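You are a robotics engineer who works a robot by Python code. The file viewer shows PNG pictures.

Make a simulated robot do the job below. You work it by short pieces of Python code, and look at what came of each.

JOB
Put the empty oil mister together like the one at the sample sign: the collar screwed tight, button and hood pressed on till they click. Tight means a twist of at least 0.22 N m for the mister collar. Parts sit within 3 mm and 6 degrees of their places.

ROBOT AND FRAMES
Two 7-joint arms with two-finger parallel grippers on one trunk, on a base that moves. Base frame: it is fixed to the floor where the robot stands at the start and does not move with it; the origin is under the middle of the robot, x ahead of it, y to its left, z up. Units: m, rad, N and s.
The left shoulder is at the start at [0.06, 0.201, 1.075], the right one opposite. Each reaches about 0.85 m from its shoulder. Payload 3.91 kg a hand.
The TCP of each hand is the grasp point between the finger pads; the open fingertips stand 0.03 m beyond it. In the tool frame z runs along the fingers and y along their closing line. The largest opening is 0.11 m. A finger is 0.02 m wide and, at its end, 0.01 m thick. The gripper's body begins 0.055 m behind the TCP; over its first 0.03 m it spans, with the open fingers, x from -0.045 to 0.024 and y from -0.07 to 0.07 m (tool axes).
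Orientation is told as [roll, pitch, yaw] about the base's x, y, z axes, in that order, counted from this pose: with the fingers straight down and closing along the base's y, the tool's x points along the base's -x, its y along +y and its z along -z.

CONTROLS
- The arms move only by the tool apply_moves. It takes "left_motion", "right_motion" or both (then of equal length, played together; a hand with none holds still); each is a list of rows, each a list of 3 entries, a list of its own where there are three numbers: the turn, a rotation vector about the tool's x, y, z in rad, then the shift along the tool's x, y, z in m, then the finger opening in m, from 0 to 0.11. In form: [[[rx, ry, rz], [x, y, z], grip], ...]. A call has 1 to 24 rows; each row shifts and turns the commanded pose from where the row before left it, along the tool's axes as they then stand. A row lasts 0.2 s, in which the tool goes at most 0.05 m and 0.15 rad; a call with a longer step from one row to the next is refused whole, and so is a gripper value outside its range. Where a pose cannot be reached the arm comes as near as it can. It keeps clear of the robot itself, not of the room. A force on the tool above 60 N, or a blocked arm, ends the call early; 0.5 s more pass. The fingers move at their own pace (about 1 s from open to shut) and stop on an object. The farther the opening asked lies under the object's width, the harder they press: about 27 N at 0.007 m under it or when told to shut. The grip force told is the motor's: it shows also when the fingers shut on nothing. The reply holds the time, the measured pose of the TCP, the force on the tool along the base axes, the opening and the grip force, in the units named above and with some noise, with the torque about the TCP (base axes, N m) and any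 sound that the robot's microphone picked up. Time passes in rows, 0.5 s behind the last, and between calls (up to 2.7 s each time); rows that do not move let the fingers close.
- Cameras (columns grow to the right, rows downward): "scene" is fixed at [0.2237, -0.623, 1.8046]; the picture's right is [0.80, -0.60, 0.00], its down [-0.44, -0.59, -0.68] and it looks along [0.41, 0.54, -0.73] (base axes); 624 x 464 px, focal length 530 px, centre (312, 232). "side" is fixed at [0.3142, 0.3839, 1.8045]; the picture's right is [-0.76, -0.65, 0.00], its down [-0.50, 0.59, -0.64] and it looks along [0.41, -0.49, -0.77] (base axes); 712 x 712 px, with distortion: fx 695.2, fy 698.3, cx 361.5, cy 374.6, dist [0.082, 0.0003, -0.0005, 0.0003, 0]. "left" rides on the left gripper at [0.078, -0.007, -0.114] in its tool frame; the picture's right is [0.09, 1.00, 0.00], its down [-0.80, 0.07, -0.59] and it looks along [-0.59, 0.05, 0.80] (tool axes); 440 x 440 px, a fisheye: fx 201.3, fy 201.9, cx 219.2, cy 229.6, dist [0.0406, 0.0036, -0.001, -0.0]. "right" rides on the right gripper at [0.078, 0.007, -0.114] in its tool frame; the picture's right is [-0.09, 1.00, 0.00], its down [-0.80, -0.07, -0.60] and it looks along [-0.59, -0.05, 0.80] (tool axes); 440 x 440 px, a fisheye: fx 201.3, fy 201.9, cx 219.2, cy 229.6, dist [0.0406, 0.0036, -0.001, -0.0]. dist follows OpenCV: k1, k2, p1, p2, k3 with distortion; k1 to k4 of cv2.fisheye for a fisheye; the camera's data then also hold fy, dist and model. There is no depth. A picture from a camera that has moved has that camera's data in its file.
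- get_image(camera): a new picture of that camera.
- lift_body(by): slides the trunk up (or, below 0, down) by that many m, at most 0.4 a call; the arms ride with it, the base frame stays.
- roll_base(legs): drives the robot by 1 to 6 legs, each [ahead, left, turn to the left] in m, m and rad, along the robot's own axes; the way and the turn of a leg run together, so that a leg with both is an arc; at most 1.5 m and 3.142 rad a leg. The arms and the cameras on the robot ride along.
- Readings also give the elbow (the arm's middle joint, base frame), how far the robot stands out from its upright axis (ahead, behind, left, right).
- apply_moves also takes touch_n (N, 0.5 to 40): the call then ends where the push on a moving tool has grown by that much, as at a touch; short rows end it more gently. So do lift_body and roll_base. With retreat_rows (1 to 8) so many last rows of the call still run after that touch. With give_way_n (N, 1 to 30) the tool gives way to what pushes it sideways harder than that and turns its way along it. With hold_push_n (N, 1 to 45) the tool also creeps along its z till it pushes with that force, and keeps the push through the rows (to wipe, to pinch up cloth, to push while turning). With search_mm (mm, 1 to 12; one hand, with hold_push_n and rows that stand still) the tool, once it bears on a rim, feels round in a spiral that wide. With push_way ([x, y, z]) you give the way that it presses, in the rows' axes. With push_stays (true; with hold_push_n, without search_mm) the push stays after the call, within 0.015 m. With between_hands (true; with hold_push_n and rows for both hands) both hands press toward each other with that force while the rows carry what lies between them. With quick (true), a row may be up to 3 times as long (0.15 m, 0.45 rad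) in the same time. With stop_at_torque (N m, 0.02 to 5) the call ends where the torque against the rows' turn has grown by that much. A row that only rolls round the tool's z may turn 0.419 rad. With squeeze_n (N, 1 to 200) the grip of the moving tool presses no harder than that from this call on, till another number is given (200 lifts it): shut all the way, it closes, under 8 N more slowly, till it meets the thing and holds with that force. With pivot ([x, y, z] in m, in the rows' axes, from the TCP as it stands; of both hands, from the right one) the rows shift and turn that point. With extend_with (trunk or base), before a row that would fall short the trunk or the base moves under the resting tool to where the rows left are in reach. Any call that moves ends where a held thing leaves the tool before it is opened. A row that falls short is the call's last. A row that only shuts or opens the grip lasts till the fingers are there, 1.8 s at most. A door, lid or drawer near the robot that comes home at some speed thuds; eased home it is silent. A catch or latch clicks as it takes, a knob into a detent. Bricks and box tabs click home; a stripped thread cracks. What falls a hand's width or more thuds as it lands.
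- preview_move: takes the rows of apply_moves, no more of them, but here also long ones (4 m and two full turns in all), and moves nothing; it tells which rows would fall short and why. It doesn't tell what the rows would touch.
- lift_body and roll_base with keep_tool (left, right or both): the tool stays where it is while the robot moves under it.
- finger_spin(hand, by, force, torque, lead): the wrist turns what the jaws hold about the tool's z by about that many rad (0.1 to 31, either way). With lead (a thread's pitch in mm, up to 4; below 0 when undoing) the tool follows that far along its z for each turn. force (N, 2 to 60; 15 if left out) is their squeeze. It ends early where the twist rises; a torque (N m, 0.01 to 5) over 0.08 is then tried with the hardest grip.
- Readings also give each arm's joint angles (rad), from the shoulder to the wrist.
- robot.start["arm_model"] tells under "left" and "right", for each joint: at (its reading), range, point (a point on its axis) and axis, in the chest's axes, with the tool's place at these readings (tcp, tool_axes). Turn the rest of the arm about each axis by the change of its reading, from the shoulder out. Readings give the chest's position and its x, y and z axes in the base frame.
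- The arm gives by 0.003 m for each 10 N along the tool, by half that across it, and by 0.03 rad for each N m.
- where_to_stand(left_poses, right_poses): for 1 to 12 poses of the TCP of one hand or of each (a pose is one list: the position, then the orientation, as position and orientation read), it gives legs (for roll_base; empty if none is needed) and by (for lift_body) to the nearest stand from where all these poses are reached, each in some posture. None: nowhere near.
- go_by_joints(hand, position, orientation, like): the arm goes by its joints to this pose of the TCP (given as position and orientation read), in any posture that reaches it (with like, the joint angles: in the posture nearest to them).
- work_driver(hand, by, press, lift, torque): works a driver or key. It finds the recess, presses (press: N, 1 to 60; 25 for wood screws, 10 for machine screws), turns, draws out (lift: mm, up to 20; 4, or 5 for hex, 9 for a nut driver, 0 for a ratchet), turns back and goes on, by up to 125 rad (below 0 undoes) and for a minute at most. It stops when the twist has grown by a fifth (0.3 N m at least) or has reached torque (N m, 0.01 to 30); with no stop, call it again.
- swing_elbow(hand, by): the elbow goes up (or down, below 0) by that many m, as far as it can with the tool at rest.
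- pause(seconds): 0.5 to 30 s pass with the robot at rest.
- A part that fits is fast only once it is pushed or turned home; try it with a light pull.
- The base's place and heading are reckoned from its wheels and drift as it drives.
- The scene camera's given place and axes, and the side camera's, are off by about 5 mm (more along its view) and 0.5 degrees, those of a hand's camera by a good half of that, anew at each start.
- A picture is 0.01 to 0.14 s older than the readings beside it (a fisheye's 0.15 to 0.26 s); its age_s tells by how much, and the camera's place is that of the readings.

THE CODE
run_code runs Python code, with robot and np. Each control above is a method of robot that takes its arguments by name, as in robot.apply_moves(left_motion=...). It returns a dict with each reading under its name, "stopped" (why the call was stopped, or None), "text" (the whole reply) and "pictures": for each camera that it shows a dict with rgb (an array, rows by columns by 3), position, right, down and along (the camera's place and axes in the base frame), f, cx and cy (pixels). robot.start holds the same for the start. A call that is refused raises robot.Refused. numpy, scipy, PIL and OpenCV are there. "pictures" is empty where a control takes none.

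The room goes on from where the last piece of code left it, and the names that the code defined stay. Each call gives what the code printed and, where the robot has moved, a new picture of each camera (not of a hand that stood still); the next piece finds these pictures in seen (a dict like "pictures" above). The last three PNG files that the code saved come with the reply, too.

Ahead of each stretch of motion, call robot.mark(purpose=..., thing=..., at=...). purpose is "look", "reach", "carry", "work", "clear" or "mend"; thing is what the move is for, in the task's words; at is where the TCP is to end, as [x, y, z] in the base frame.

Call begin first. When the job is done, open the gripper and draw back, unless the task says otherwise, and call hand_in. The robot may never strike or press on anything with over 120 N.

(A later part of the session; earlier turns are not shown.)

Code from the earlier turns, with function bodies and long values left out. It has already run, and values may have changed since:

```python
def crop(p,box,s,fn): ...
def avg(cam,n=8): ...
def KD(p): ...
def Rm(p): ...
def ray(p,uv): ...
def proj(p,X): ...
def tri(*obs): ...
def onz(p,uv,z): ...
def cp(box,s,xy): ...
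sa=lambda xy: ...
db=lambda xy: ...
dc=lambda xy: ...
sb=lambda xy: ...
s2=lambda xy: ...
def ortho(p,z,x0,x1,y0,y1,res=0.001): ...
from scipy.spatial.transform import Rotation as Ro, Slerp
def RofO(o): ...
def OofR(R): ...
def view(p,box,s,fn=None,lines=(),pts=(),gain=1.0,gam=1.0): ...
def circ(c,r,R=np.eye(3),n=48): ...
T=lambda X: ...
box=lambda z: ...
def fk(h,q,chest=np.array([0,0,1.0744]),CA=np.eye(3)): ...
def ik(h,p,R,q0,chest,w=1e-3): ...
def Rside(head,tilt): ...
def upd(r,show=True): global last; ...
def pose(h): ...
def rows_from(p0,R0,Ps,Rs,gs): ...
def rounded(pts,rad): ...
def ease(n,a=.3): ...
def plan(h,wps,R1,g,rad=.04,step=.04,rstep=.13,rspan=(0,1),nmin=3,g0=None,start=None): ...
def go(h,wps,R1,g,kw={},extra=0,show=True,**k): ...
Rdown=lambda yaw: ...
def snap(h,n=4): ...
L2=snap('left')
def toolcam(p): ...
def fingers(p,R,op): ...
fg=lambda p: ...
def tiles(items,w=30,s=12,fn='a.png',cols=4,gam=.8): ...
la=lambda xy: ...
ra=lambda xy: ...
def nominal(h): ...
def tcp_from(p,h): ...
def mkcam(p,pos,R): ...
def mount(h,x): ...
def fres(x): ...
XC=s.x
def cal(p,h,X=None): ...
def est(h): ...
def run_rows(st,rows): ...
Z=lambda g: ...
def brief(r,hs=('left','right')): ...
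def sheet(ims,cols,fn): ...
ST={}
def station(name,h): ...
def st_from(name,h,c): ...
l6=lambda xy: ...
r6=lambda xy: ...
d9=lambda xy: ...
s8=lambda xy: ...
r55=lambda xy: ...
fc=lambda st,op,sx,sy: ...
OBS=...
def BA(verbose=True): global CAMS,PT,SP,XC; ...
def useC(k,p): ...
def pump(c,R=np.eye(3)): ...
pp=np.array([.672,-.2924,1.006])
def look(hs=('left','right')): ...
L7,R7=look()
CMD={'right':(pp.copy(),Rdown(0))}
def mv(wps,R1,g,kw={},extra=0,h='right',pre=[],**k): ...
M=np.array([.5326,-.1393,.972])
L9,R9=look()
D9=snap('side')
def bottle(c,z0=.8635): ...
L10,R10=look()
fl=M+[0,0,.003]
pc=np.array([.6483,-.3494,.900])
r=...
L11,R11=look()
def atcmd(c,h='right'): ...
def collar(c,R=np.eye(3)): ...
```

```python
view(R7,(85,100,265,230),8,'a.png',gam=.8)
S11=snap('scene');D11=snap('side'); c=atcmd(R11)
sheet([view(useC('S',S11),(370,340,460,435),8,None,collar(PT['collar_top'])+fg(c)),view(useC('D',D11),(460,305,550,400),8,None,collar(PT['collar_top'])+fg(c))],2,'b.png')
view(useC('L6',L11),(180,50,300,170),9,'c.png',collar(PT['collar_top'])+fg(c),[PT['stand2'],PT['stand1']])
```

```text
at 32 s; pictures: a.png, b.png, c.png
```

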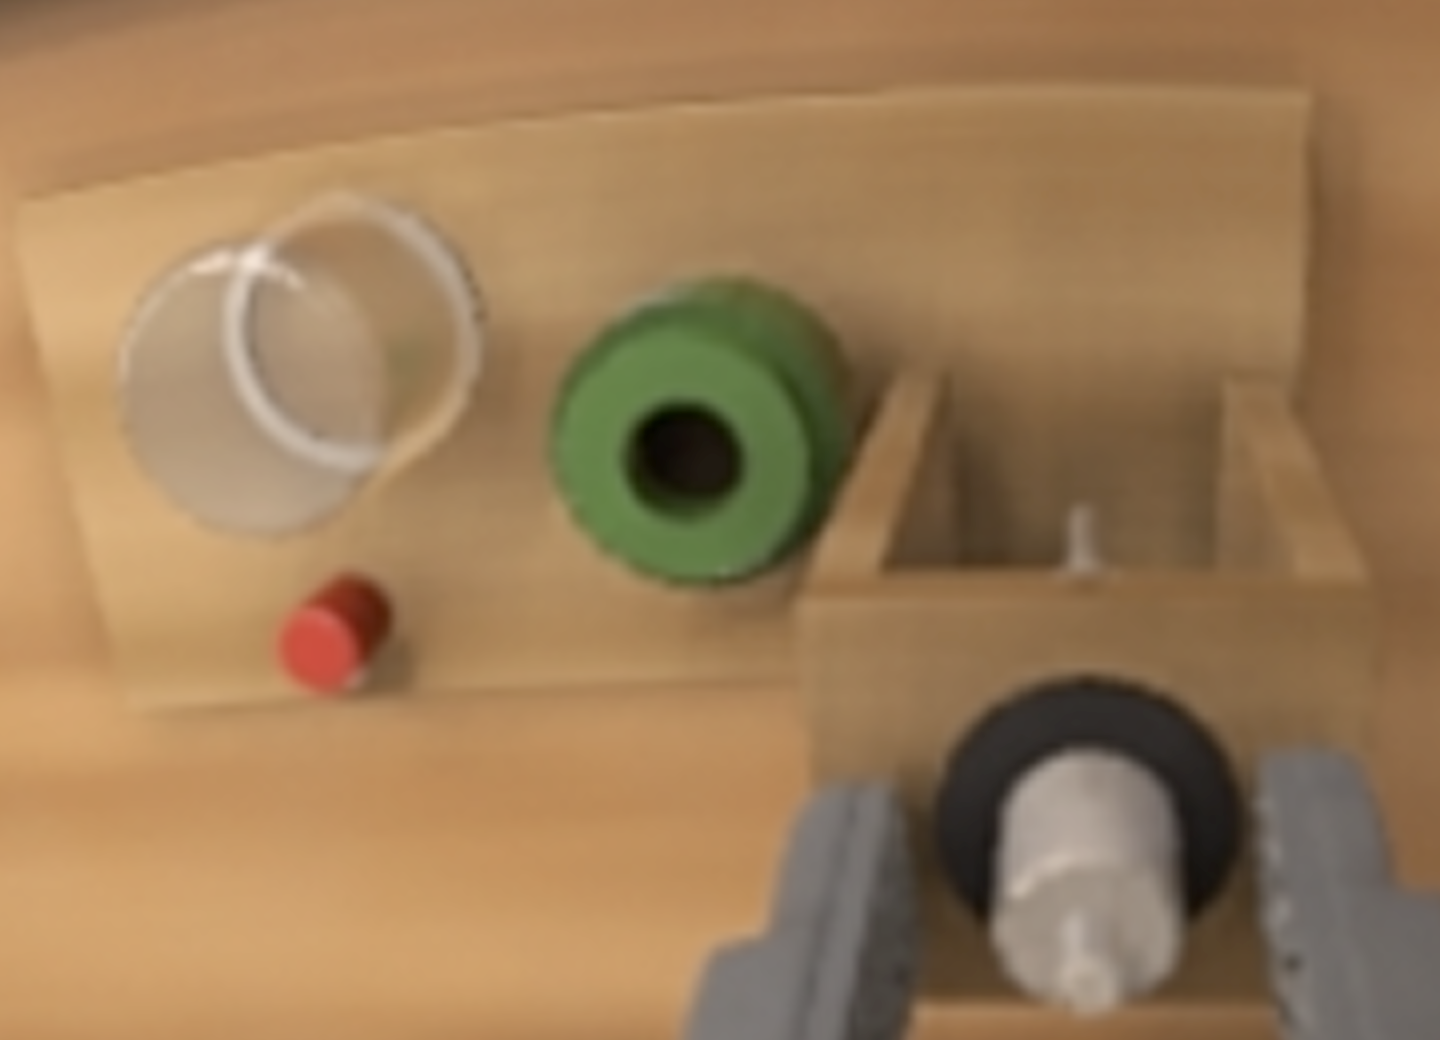

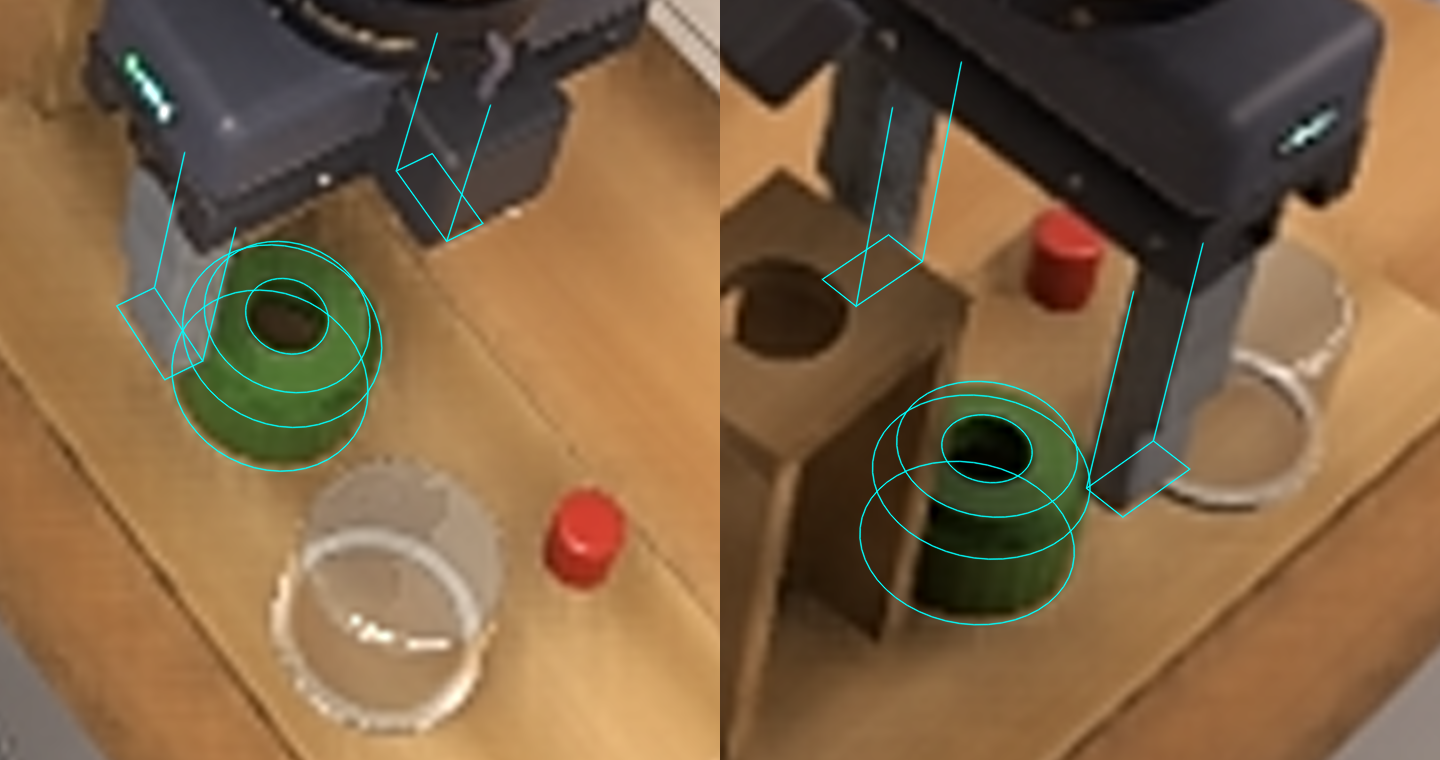

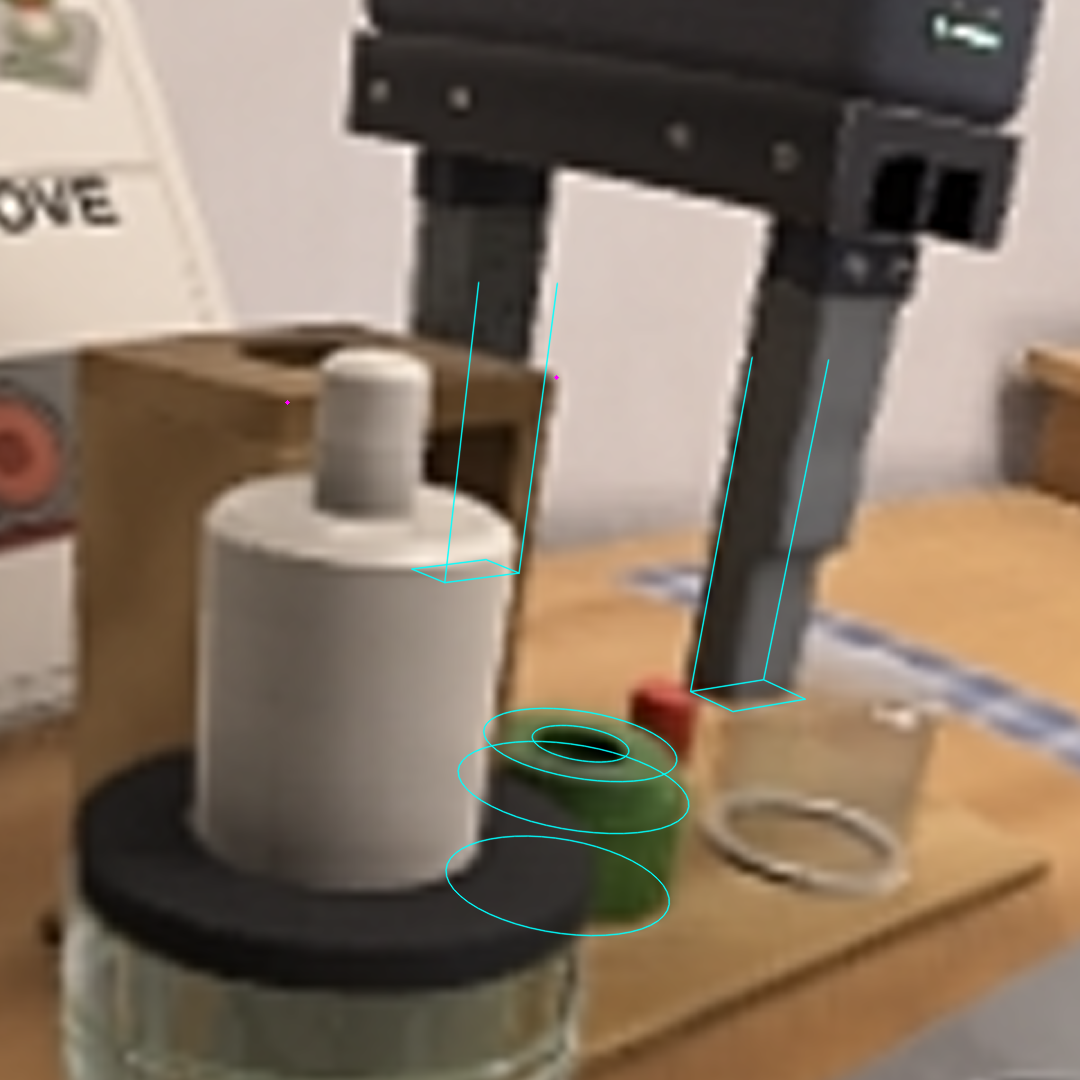

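```python
ST['R7']=('right',(pp+R7['tcp'])/2,Rdown(0)@Ro.from_rotvec([0,.003,0]).as_matrix())
ST['R11']=('right',(CMD['right'][0]+R11['tcp'])/2,R11['Rt'])
r7=lambda xy:cp((85,100),8,xy); r11=lambda xy:cp((160,110),6,(xy[0]-780,xy[1])); l11=lambda xy:cp((180,50),9,xy)
for k,b in [('stem',(1090,985)),('flange',(1090,826)),('collar_top',(686,460)),('button_top',(317,650)),('hood_bot',(353,333)),('hood_top',(255,388)),('board2',(18,203)),('board1',(1309,96)),('board3',(132,710)),('stand1',(1375,595)),('stand2',(798,592))]: OBS.append(('R7',k,r7(b),.4))
for k,b in [('stand2',(1010,603)),('hood_bot',(1096,722)),('button_top',(1352,778))]: OBS.append(('R11',k,r11(b),.4))
for y,b in zip([.0451,.0247,-.0247,-.0451],[(380,91),(460,97),(680,134),(785,156)]): OBS.append(('L6',('R11',np.array([.0233,y,-.0637])),l11(b),.5))
for o in OBS:
    if not isinstance(o[1],str) and o[1][1][2]==.03: o[1][1][2]=.029
BA()
p,R=SP['R11']; print('stand corner in tool',R.T@(PT['stand2']-p),'collar',R.T@(PT['collar_top']-p))
```

```text
cost 56.138051019267635 156 
L [-0.0012  0.0049  0.0009 -0.0037  0.0057 -0.    ] 
R [ 0.005  -0.0004 -0.0026 -0.0028  0.0007 -0.0014] [ 0.0098  0.0284  0.0004  0.0235 -0.0648  0.0453  0.0249] 
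S [ 0.0019 -0.0014 -0.0111  0.0069 -0.0006 -0.003 ] 
D [-0.0015 -0.0026 -0.005  -0.0053 -0.0056  0.0026]
L6 [ 0.5225 -0.1281  0.9265] [-0.0007 -0.0001 -0.0001 -0.0002  0.     -0.0001]
R6 [ 0.6542 -0.2947  1.0982] [ 0.0004 -0.0001 -0.0012 -0.0005 -0.0003  0.0004]
L2 [0.8009 0.1717 1.0145] [-0.0002 -0.0002 -0.0001 -0.0001 -0.0001  0.0001]
L1 [0.4776 0.0356 1.1847] [-0.  0. -0.  0. -0.  0.]
R7 [ 0.6711 -0.2926  1.0075] [-0.0001 -0.0007  0.0017  0.0003  0.0005  0.0003]
R11 [ 0.649  -0.3476  0.9499] [ 0.0005  0.0014  0.0002 -0.0003 -0.0002 -0.0004]
board1 [ 0.6058 -0.2526  0.8647]
board2 [ 0.5872 -0.4686  0.8637]
board3 [ 0.6843 -0.4779  0.8655]
bottle_mouth [0.9083 0.1673 0.9742]
button_top [ 0.6724 -0.4227  0.8839]
collar_top [ 0.6473 -0.3489  0.8956]
flange [ 0.6713 -0.2921  0.9734]
hood_bot [ 0.6234 -0.4088  0.8677]
hood_top [ 0.6231 -0.4088  0.9063]
mouth [ 0.5318 -0.1391  0.9721]
sample_btn [0.8609 0.3196 1.0151]
sign_bl [ 0.8128 -0.0176  0.8635]
sign_tl [ 0.9593 -0.0262  1.1265]
sign_tr [ 0.9337 -0.4441  1.1235]
stand1 [ 0.6489 -0.2609  0.97  ]
stand2 [ 0.6434 -0.3193  0.9708]
stem [ 0.6709 -0.2921  1.0041]
tray1 [ 0.7742 -0.2013  0.8685]
tray2 [ 0.6047 -0.192   0.8664]
res ('S', ('L2', array([-0.0097, -0.0551,  0.029 ])), array([ 0.4652, -1.0471]))
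res ('D', 'tray1', array([-1.0121, -1.1307]))
res ('L6', 'stand1', array([0.7152, 0.7367]))
res ('L6', ('R6', array([ 0.0097, -0.0249,  0.029 ])), array([-0.8951, -0.7111]))
stand corner in tool [ 0.0269 -0.0104 -0.0209] collar [-0.0015 -0.0014  0.0543]
at 32 s; pictures: none, as the robot has not moved
```

```python
pc2=pc+[-.0013,-.0014,0]
r=mv([pc2+[0,0,.03],pc2],None,.06,step=.01,kw=dict(touch_n=5))
if not r['stopped']:
    r=upd(robot.apply_moves(right_motion=[Z(.03)]),False); brief(r,['right'])
L12,R12=look(); print(R12['tcp']); S12=snap('scene');D12=snap('side'); c=atcmd(R12)
sheet([view(useC('S',S12),(370,340,460,435),6,None,collar(PT['collar_top'])+fg(c)),view(useC('D',D12),(460,305,550,400),6,None,collar(PT['collar_top'])+fg(c)),view(useC('L6',L12),(200,75,290,170),6,None,collar(PT['collar_top'])+fg(c))],3,'a.png')
```

```text
t 34.2 stopped None
left [0.5232, -0.1281, 0.9265] [-0.037, 1.357, 2.24] F [-0.7, -0.6, -1.0] M [-0.02, -0.02, -0.01] open 0.0536 27.0 q [0.236, 1.41, 0.768, 2.162, -0.216, -1.014, 1.929] [0.4865, 0.2943, 1.0995]
right [0.6457, -0.3507, 0.9007] [-0.001, 0.0, -1.745] F [-0.6, -0.1, -0.1] M [0.01, -0.01, 0.03] open 0.0599 0.2 q [0.206, 0.764, -0.086, 1.358, -0.344, 0.955, 1.669] [0.387, -0.3287, 1.2874]
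  > right joints allow a turn about the tool's z of: [2.094, -5.061]
t 34.9 stopped None
right [0.6459, -0.3507, 0.9007] [-0.003, 0.0, -1.744] F [-0.4, 0.6, -0.4] M [-0.02, -0.02, 0.0] open 0.0447 26.9 q [0.208, 0.764, -0.086, 1.354, -0.342, 0.958, 1.667] [0.387, -0.3287, 1.2874]
  > right joints allow a turn about the tool's z of: [2.094, -5.061]
[ 0.6464 -0.3507  0.9007]
at 35 s; pictures: scene, right, side, a.png
```

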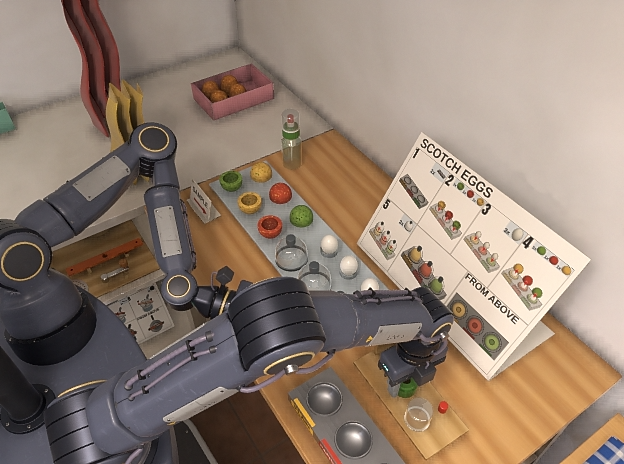

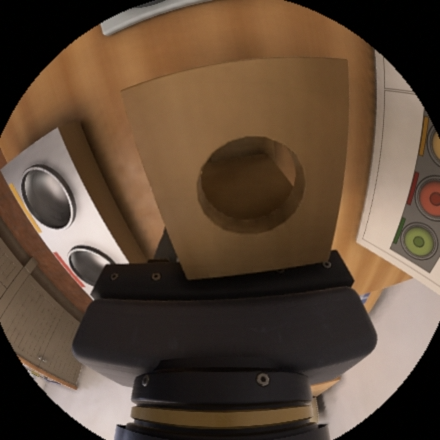

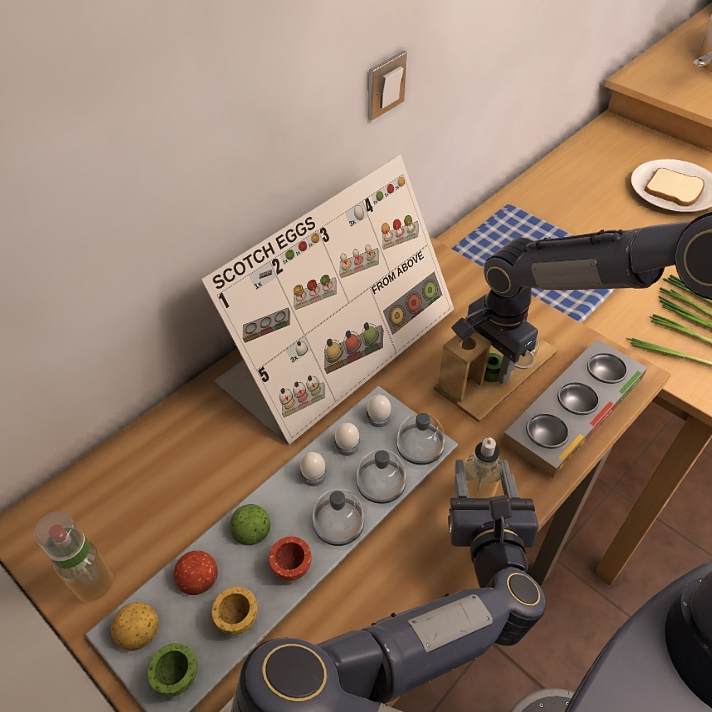

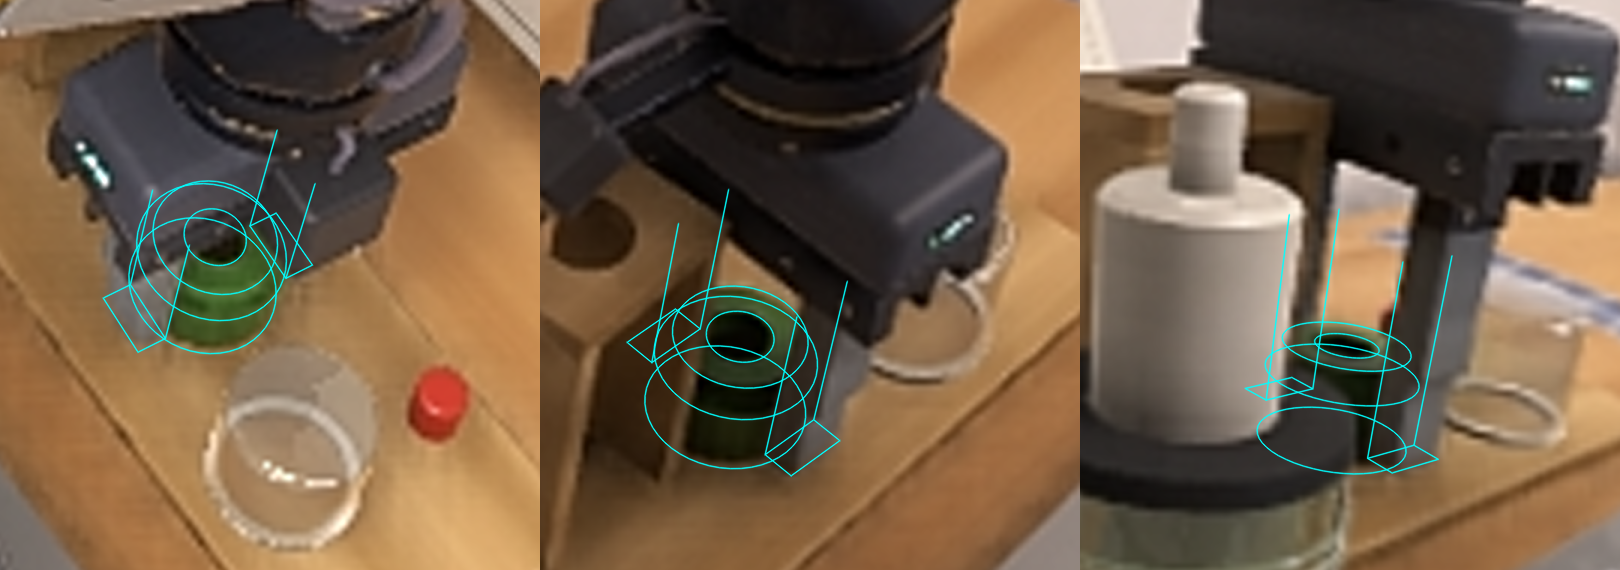

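```python
robot.mark(purpose='carry',thing='mister collar',at=[M[0],M[1],.995])
r=mv([pc2+[0,-.003,.175],[M[0],M[1],1.075],[M[0],M[1],1.047]],Rdown(0),.03,rad=[.06,.025],step=.04,rstep=.145,rspan=(.27,.97))
L13,R13=look(); print(R13['tcp'],OofR(R13['Rt'])); D13=snap('side'); c=atcmd(R13)
def collar(c,R=np.eye(3)): return [circ(np.array(c)+R@[0,0,z],r,R) for z,r in[(0,.0098),(0,.019),(-.008,.0222),(-.030,.0222)]]
ct=CMD['right'][0]+[0,0,-.005]
view(useC('L6',L13),(150,10,300,180),6,'a.png',collar(ct)+pump(M+[0,0,.003])[:5])
view(c,(175,150,270,265),9,'b.png',collar(ct)+pump(M+[0,0,.003])[:5],gam=.7)
```

```text
t 39.6 stopped None
left [0.5232, -0.1278, 0.9265] [-0.035, 1.359, 2.241] F [0.1, 0.7, -1.4] M [-0.03, 0.01, -0.01] open 0.0536 27.5 q [0.236, 1.408, 0.77, 2.162, -0.215, -1.012, 1.929] [0.4865, 0.2943, 1.0995]
right [0.5328, -0.138, 1.0465] [-0.003, 0.002, 0.004] F [-0.5, -0.3, -0.1] M [0.01, -0.01, 0.01] open 0.0447 27.1 q [-0.068, 0.394, 0.319, 1.756, -0.487, 1.19, 0.592] [0.2904, -0.3018, 1.3702]
  > right joints allow a turn about the tool's z of: [2.618, -4.189]
[ 0.5327 -0.1383  1.0472] [-0.0015  0.0003  0.0027]
at 40 s; pictures: scene, right, side, a.png, b.png
```

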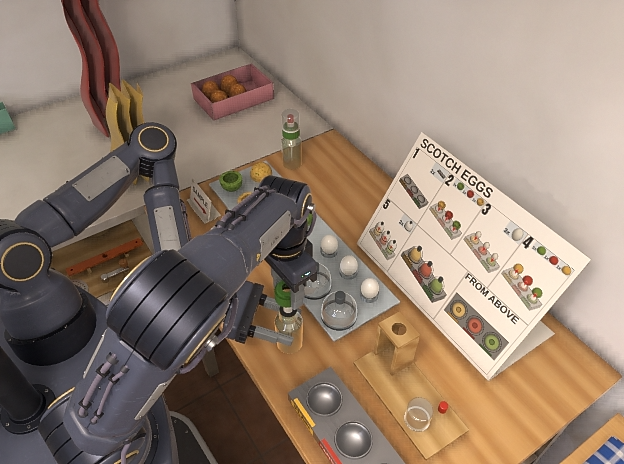

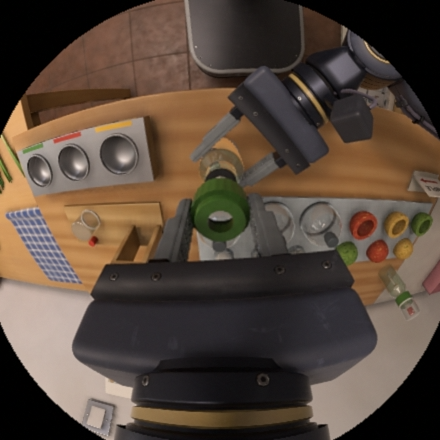

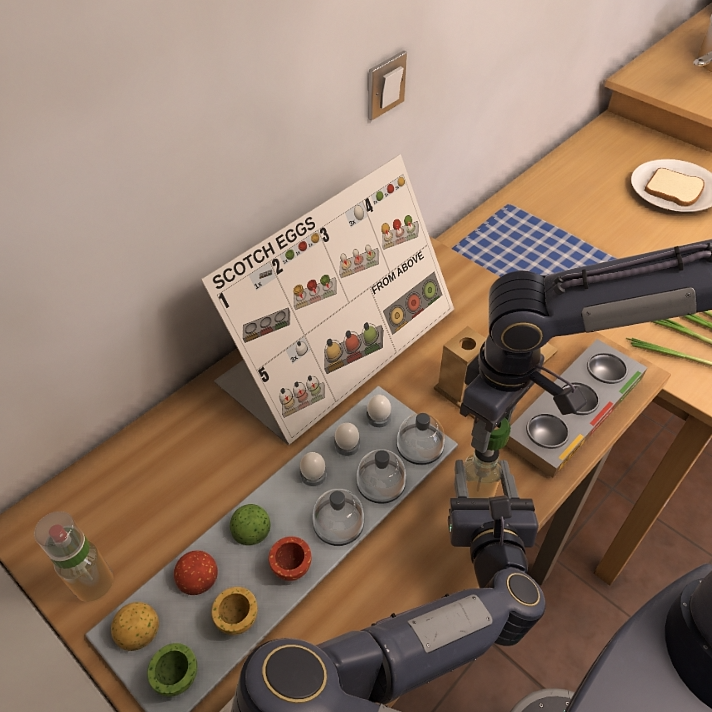

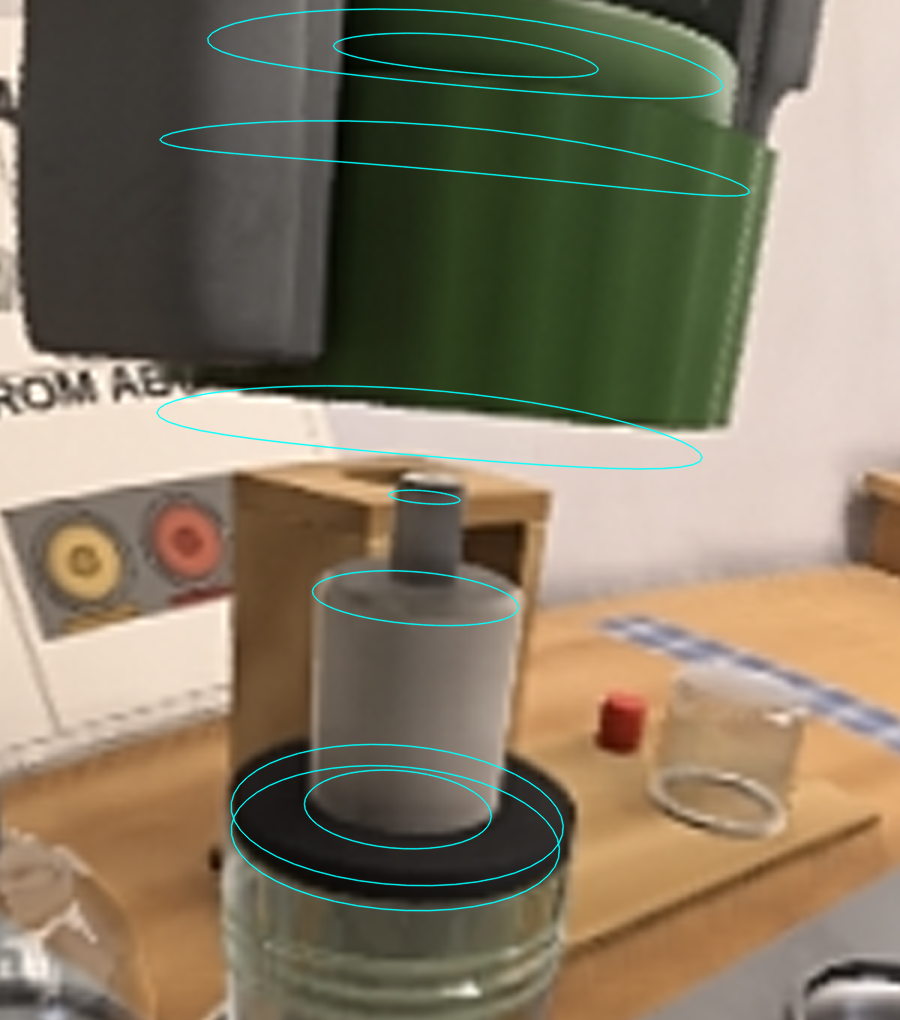

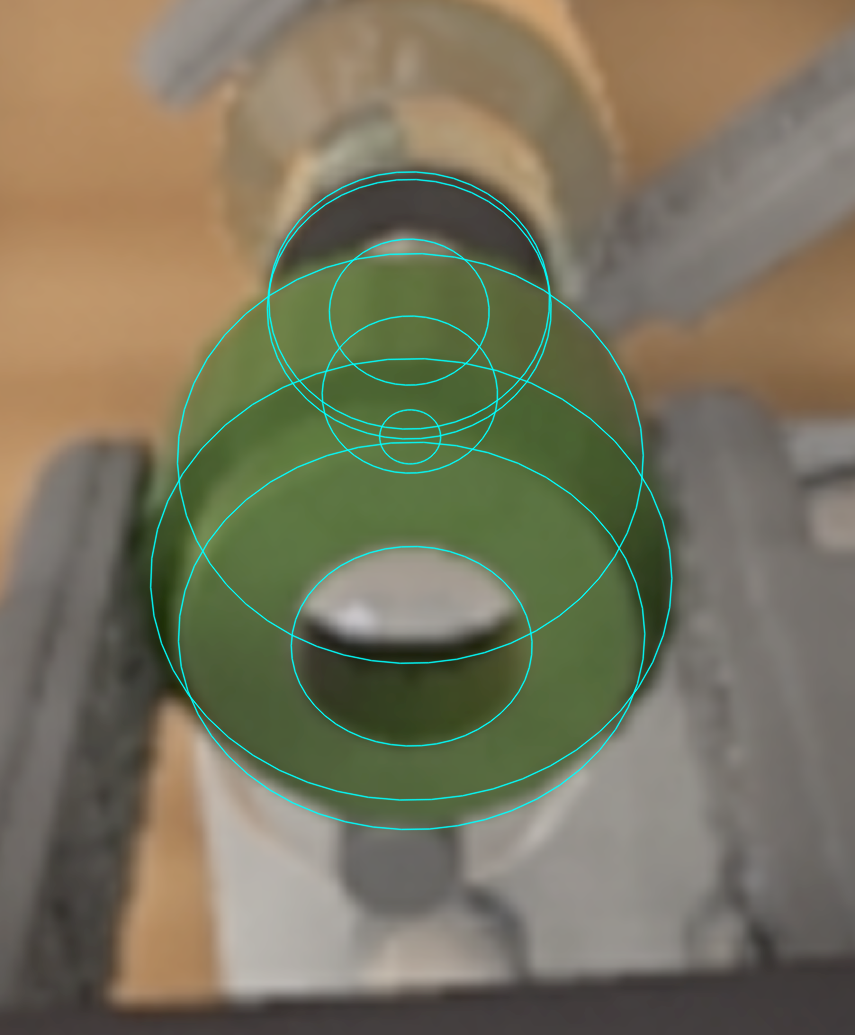

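```python
r=mv([[M[0]+.0014,M[1],1.035],[M[0]+.0014,M[1],.988]],None,.03,step=.006,kw=dict(touch_n=4))
L14,R14=look(); print(R14['tcp'],OofR(R14['Rt']))
ct=R14['tcp']+[-.0014,0,-.004]
sheet([view(useC('L6',L14),(150,50,300,220),5,None,collar(ct)+pump(M+[0,0,.003])[2:5]),view(R14,(175,150,270,265),7.4,None,gam=.7)],2,'a.png')
```

```text
t 42.6 stopped stopped in row 11 (right hand): the force on the tool changed by as much as was asked; the commanded pose now lies on the row's line, as far along as the tool got
left [0.5236, -0.1278, 0.9265] [-0.024, 1.359, 2.251] F [0.9, 0.0, -1.2] M [-0.05, 0.03, 0.04] open 0.0532 27.0 q [0.236, 1.41, 0.77, 2.161, -0.215, -1.012, 1.93] [0.4865, 0.2943, 1.0995]
right [0.534, -0.1375, 0.9992] [-0.005, 0.002, 0.004] F [-1.0, -1.6, 0.7] M [-0.04, 0.0, -0.05] open 0.0447 26.6 q [-0.028, 0.469, 0.321, 1.826, -0.555, 1.061, 0.644] [0.315, -0.2994, 1.3586]
  > right joints allow a turn about the tool's z of: [3.665, -4.014]
  > stopped in row 11 (right hand): the force on the tool changed by as much as was asked; the commanded pose now lies on the row's line, as far along as the tool got
[ 0.5337 -0.138   0.9987] [-0.0026  0.0027  0.003 ]
at 43 s; pictures: scene, right, side, a.png
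```

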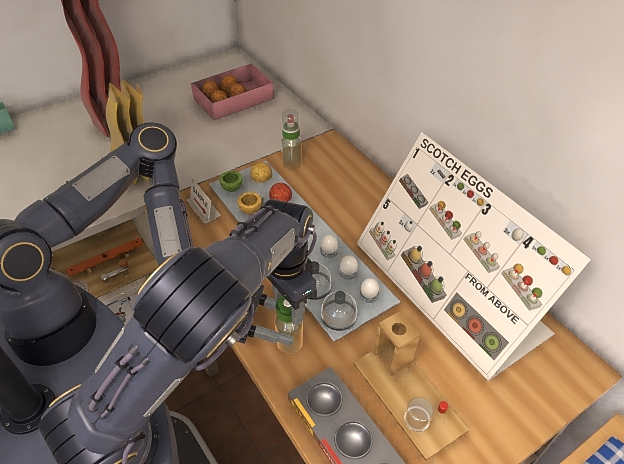

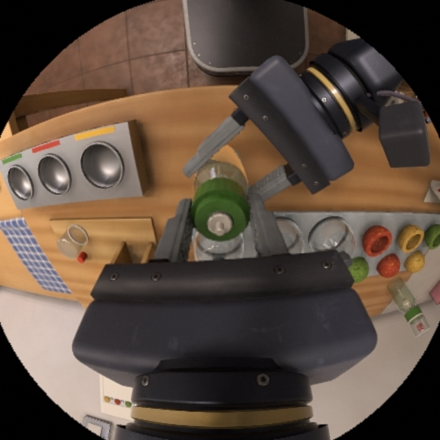

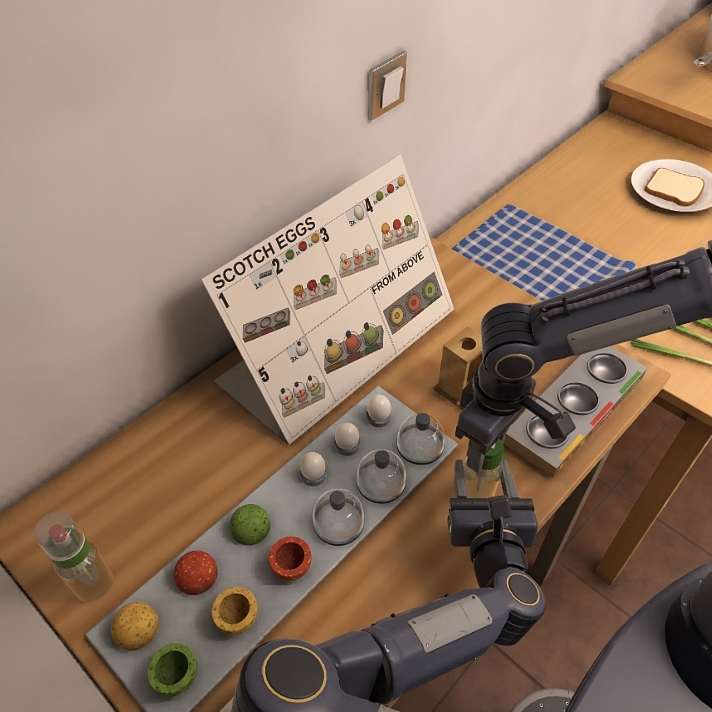

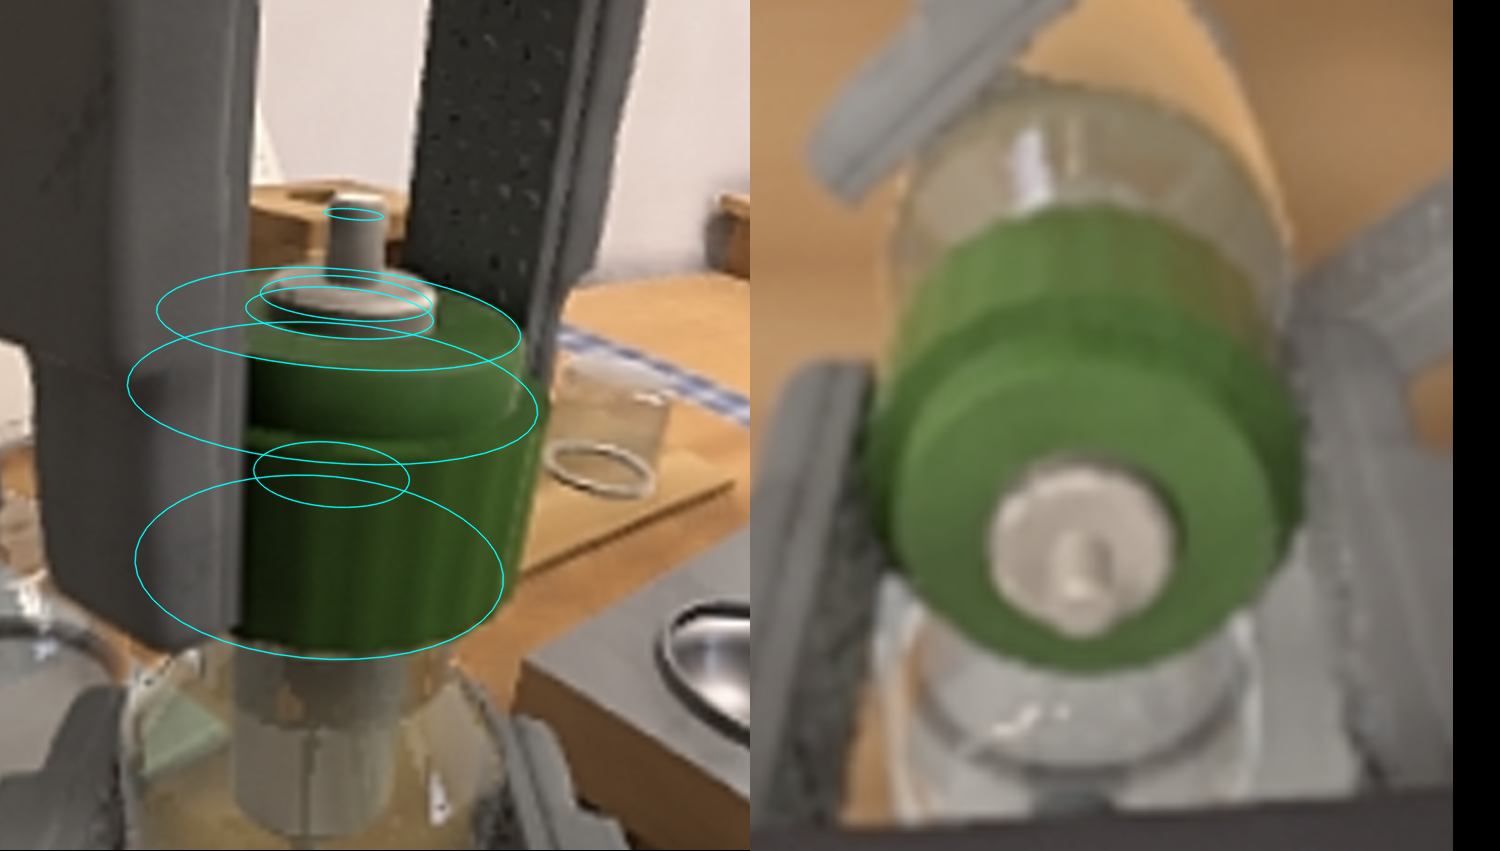

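```python
robot.mark(purpose='work',thing='mister collar',at=[M[0],M[1],.99])
rows=[[[0,0,a],[0,0,0],.03] for a in [0,.12,.25,.3,.3,.3,.3,.3,.22,.1]]
try:
    r=upd(robot.apply_moves(right_motion=rows,hold_push_n=5,stop_at_torque=.2,pivot=[.0013,0,0]),False); brief(r)
except robot.Refused as e: print('refused',e)
L15,R15=look(); print(R15['tcp'],OofR(R15['Rt']))
sb_=PT['sample_btn']
sheet([view(L14,(150,50,300,220),4),view(L15,(150,50,300,220),4),view(useC('L2',L2),(30,150,120,250),6.6,None,[circ([sb_[0],sb_[1],z],r) for z,r in[(1.015,.008),(.998,.009),(.988,.009),(.988,.019),(.980,.0228),(.958,.0228)]])],3,'a.png')
```

```text
t 45.1 stopped None
left [0.5223, -0.1273, 0.9267] [-0.028, 1.359, 2.248] F [1.2, -0.7, -2.0] M [0.02, 0.08, 0.02] open 0.0534 26.7 q [0.237, 1.41, 0.77, 2.161, -0.216, -1.011, 1.93] [0.4865, 0.2943, 1.0995]
right [0.5308, -0.1392, 0.9979] [-0.003, -0.004, -2.189] F [-3.7, -1.0, 4.1] M [0.04, 0.15, 0.06] open 0.0447 27.0 q [-0.396, 0.452, -0.157, 1.834, -0.328, 0.979, 2.641] [0.2987, -0.2523, 1.3787]
  > right joints allow a turn about the tool's z of: [1.571, -6.283]
[ 0.5312 -0.1393  0.9976] [-0.0045 -0.0038 -2.1882]
at 45 s; pictures: scene, right, side, a.png
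```

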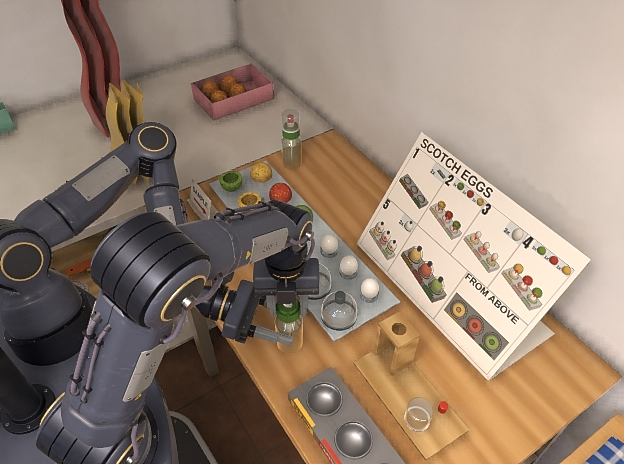

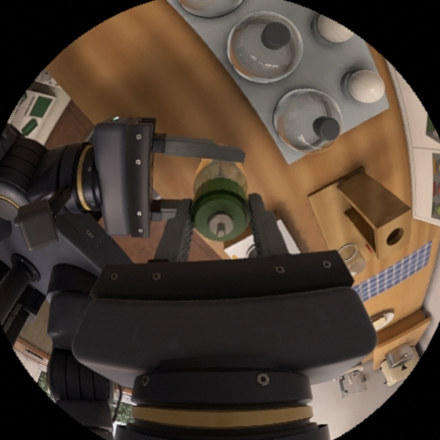

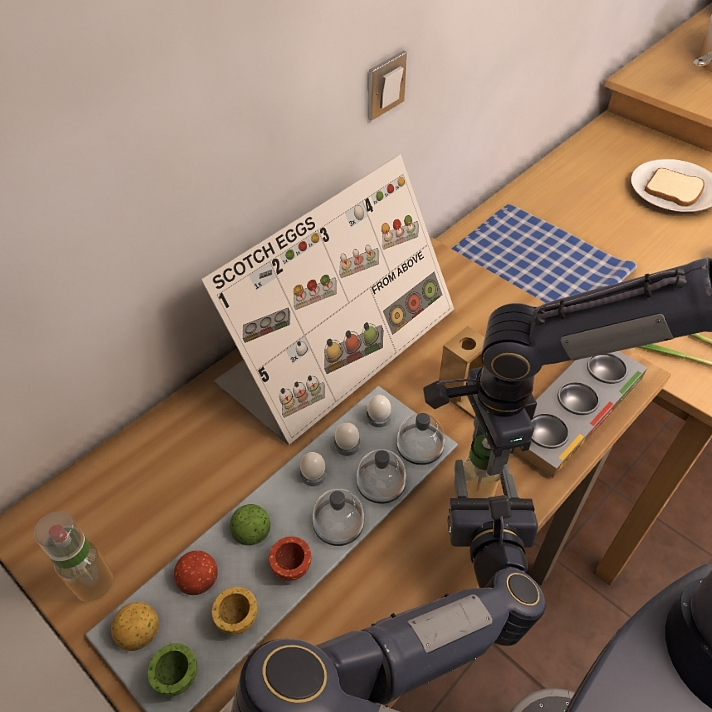

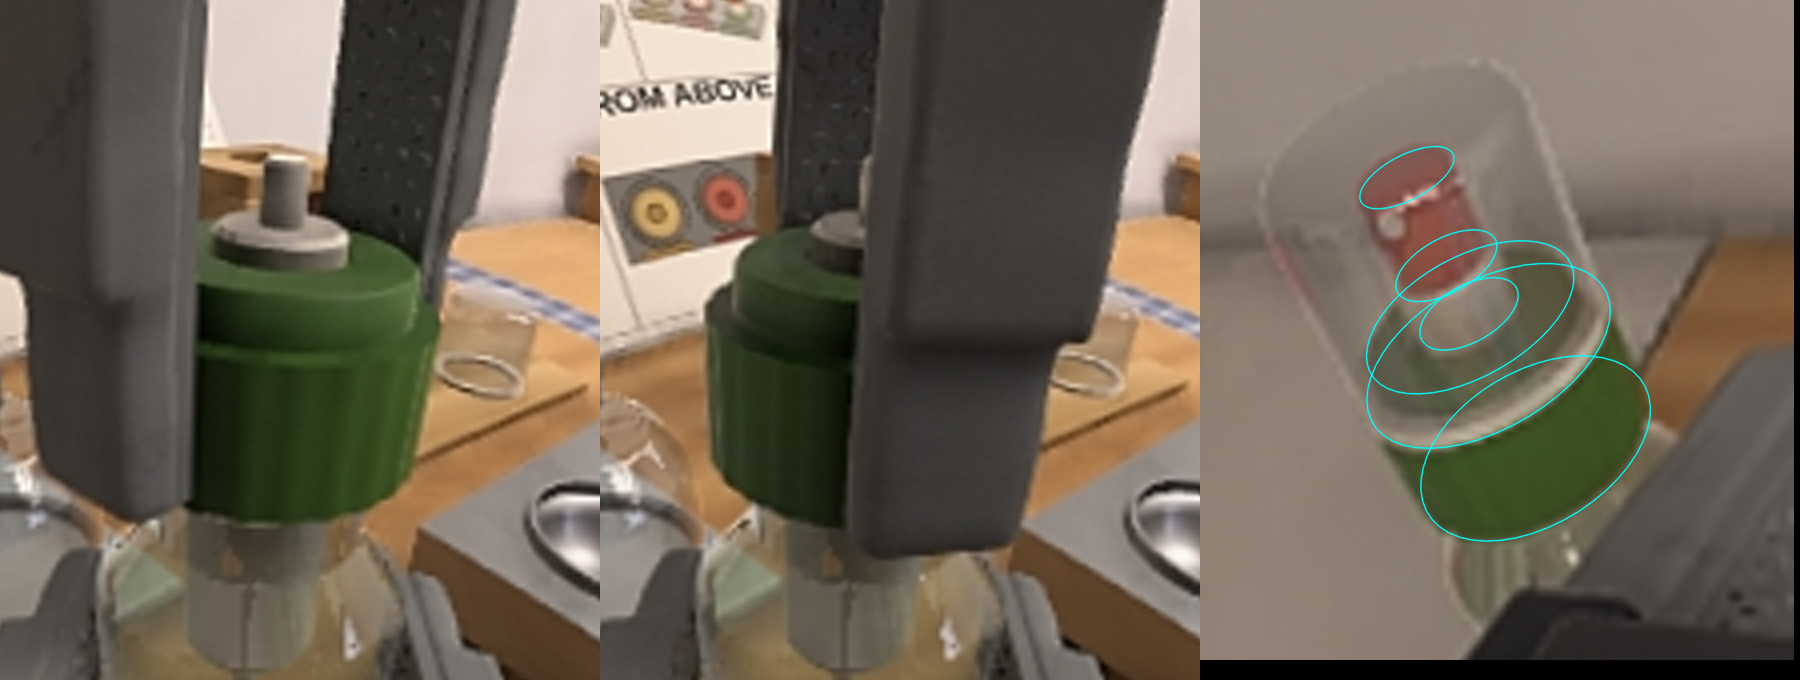

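```python
CMD['right']=(np.array([.53195,-.14036,.9965]),Rdown(np.degrees(-2.19)))
ax_=np.array([.5319,-.1395,.9965]); p0,R0_=CMD['right']
rows=[Z(.054),[[0,0,-.1],(R0_.T@(ax_-p0)).tolist(),.054]]+[[[0,0,-a],[0,0,0],.054] for a in [.3,.4,.4,.4,.39,.2]]
r=upd(robot.apply_moves(right_motion=rows),False); brief(r); CMD['right']=(ax_,Rdown(0))
L16,R16=look(); print(R16['tcp'],OofR(R16['Rt']))
if not r['stopped'] and np.linalg.norm(R16['tcp']-ax_)<.004:
    r=upd(robot.finger_spin(hand='right',by=20,force=15,torque=.3,lead=3.0),False); brief(r)
L17,R17=look(); print(R17['tcp'],OofR(R17['Rt']))
sheet([view(L14,(150,50,300,220),4),view(L16,(150,50,300,220),4),view(L17,(150,50,300,220),4)],3,'a.png')
```

```text
t 47.8 stopped None
left [0.522, -0.1276, 0.9268] [-0.035, 1.358, 2.24] F [0.2, 0.1, -2.0] M [0.04, 0.02, -0.01] open 0.0534 26.7 q [0.234, 1.408, 0.77, 2.162, -0.213, -1.012, 1.929] [0.4865, 0.2943, 1.0995]
right [0.5319, -0.1369, 0.9964] [-0.003, -0.003, 0.008] F [0.2, 0.3, 0.3] M [0.0, -0.02, 0.01] open 0.0536 0.1 q [-0.059, 0.463, 0.276, 1.84, -0.541, 1.035, 0.628] [0.3136, -0.2987, 1.3609]
  > right joints allow a turn about the tool's z of: [3.84, -4.014]
[ 0.5321 -0.1375  0.996 ] [-0.0019 -0.003   0.0055]
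t 90.7 stopped the twist at the wrist rose to the torque asked for
left [0.5224, -0.1273, 0.927] [-0.028, 1.358, 2.249] F [-0.3, 0.1, -1.1] M [0.01, 0.07, 0.06] open 0.0534 26.8 q [0.236, 1.408, 0.77, 2.161, -0.213, -1.011, 1.929] [0.4861, 0.2942, 1.0976]
right [0.532, -0.138, 0.991] [-0.011, 0.0, -0.336] F [0.5, 0.4, -0.8] M [0.02, -0.01, 0.0] open 0.0688 0.1 q [-0.733, 0.532, -0.6, 1.843, -0.077, 0.918, 0.574] [0.2876, -0.1925, 1.3862]
  > fingers rolled: 13.928
  > strokes: 7
  > stopped: the twist at the wrist rose to the torque asked for
[ 0.5319 -0.1386  0.9905] [-0.0105 -0.0006 -0.3369]
at 91 s; pictures: scene, right, side, a.png
```

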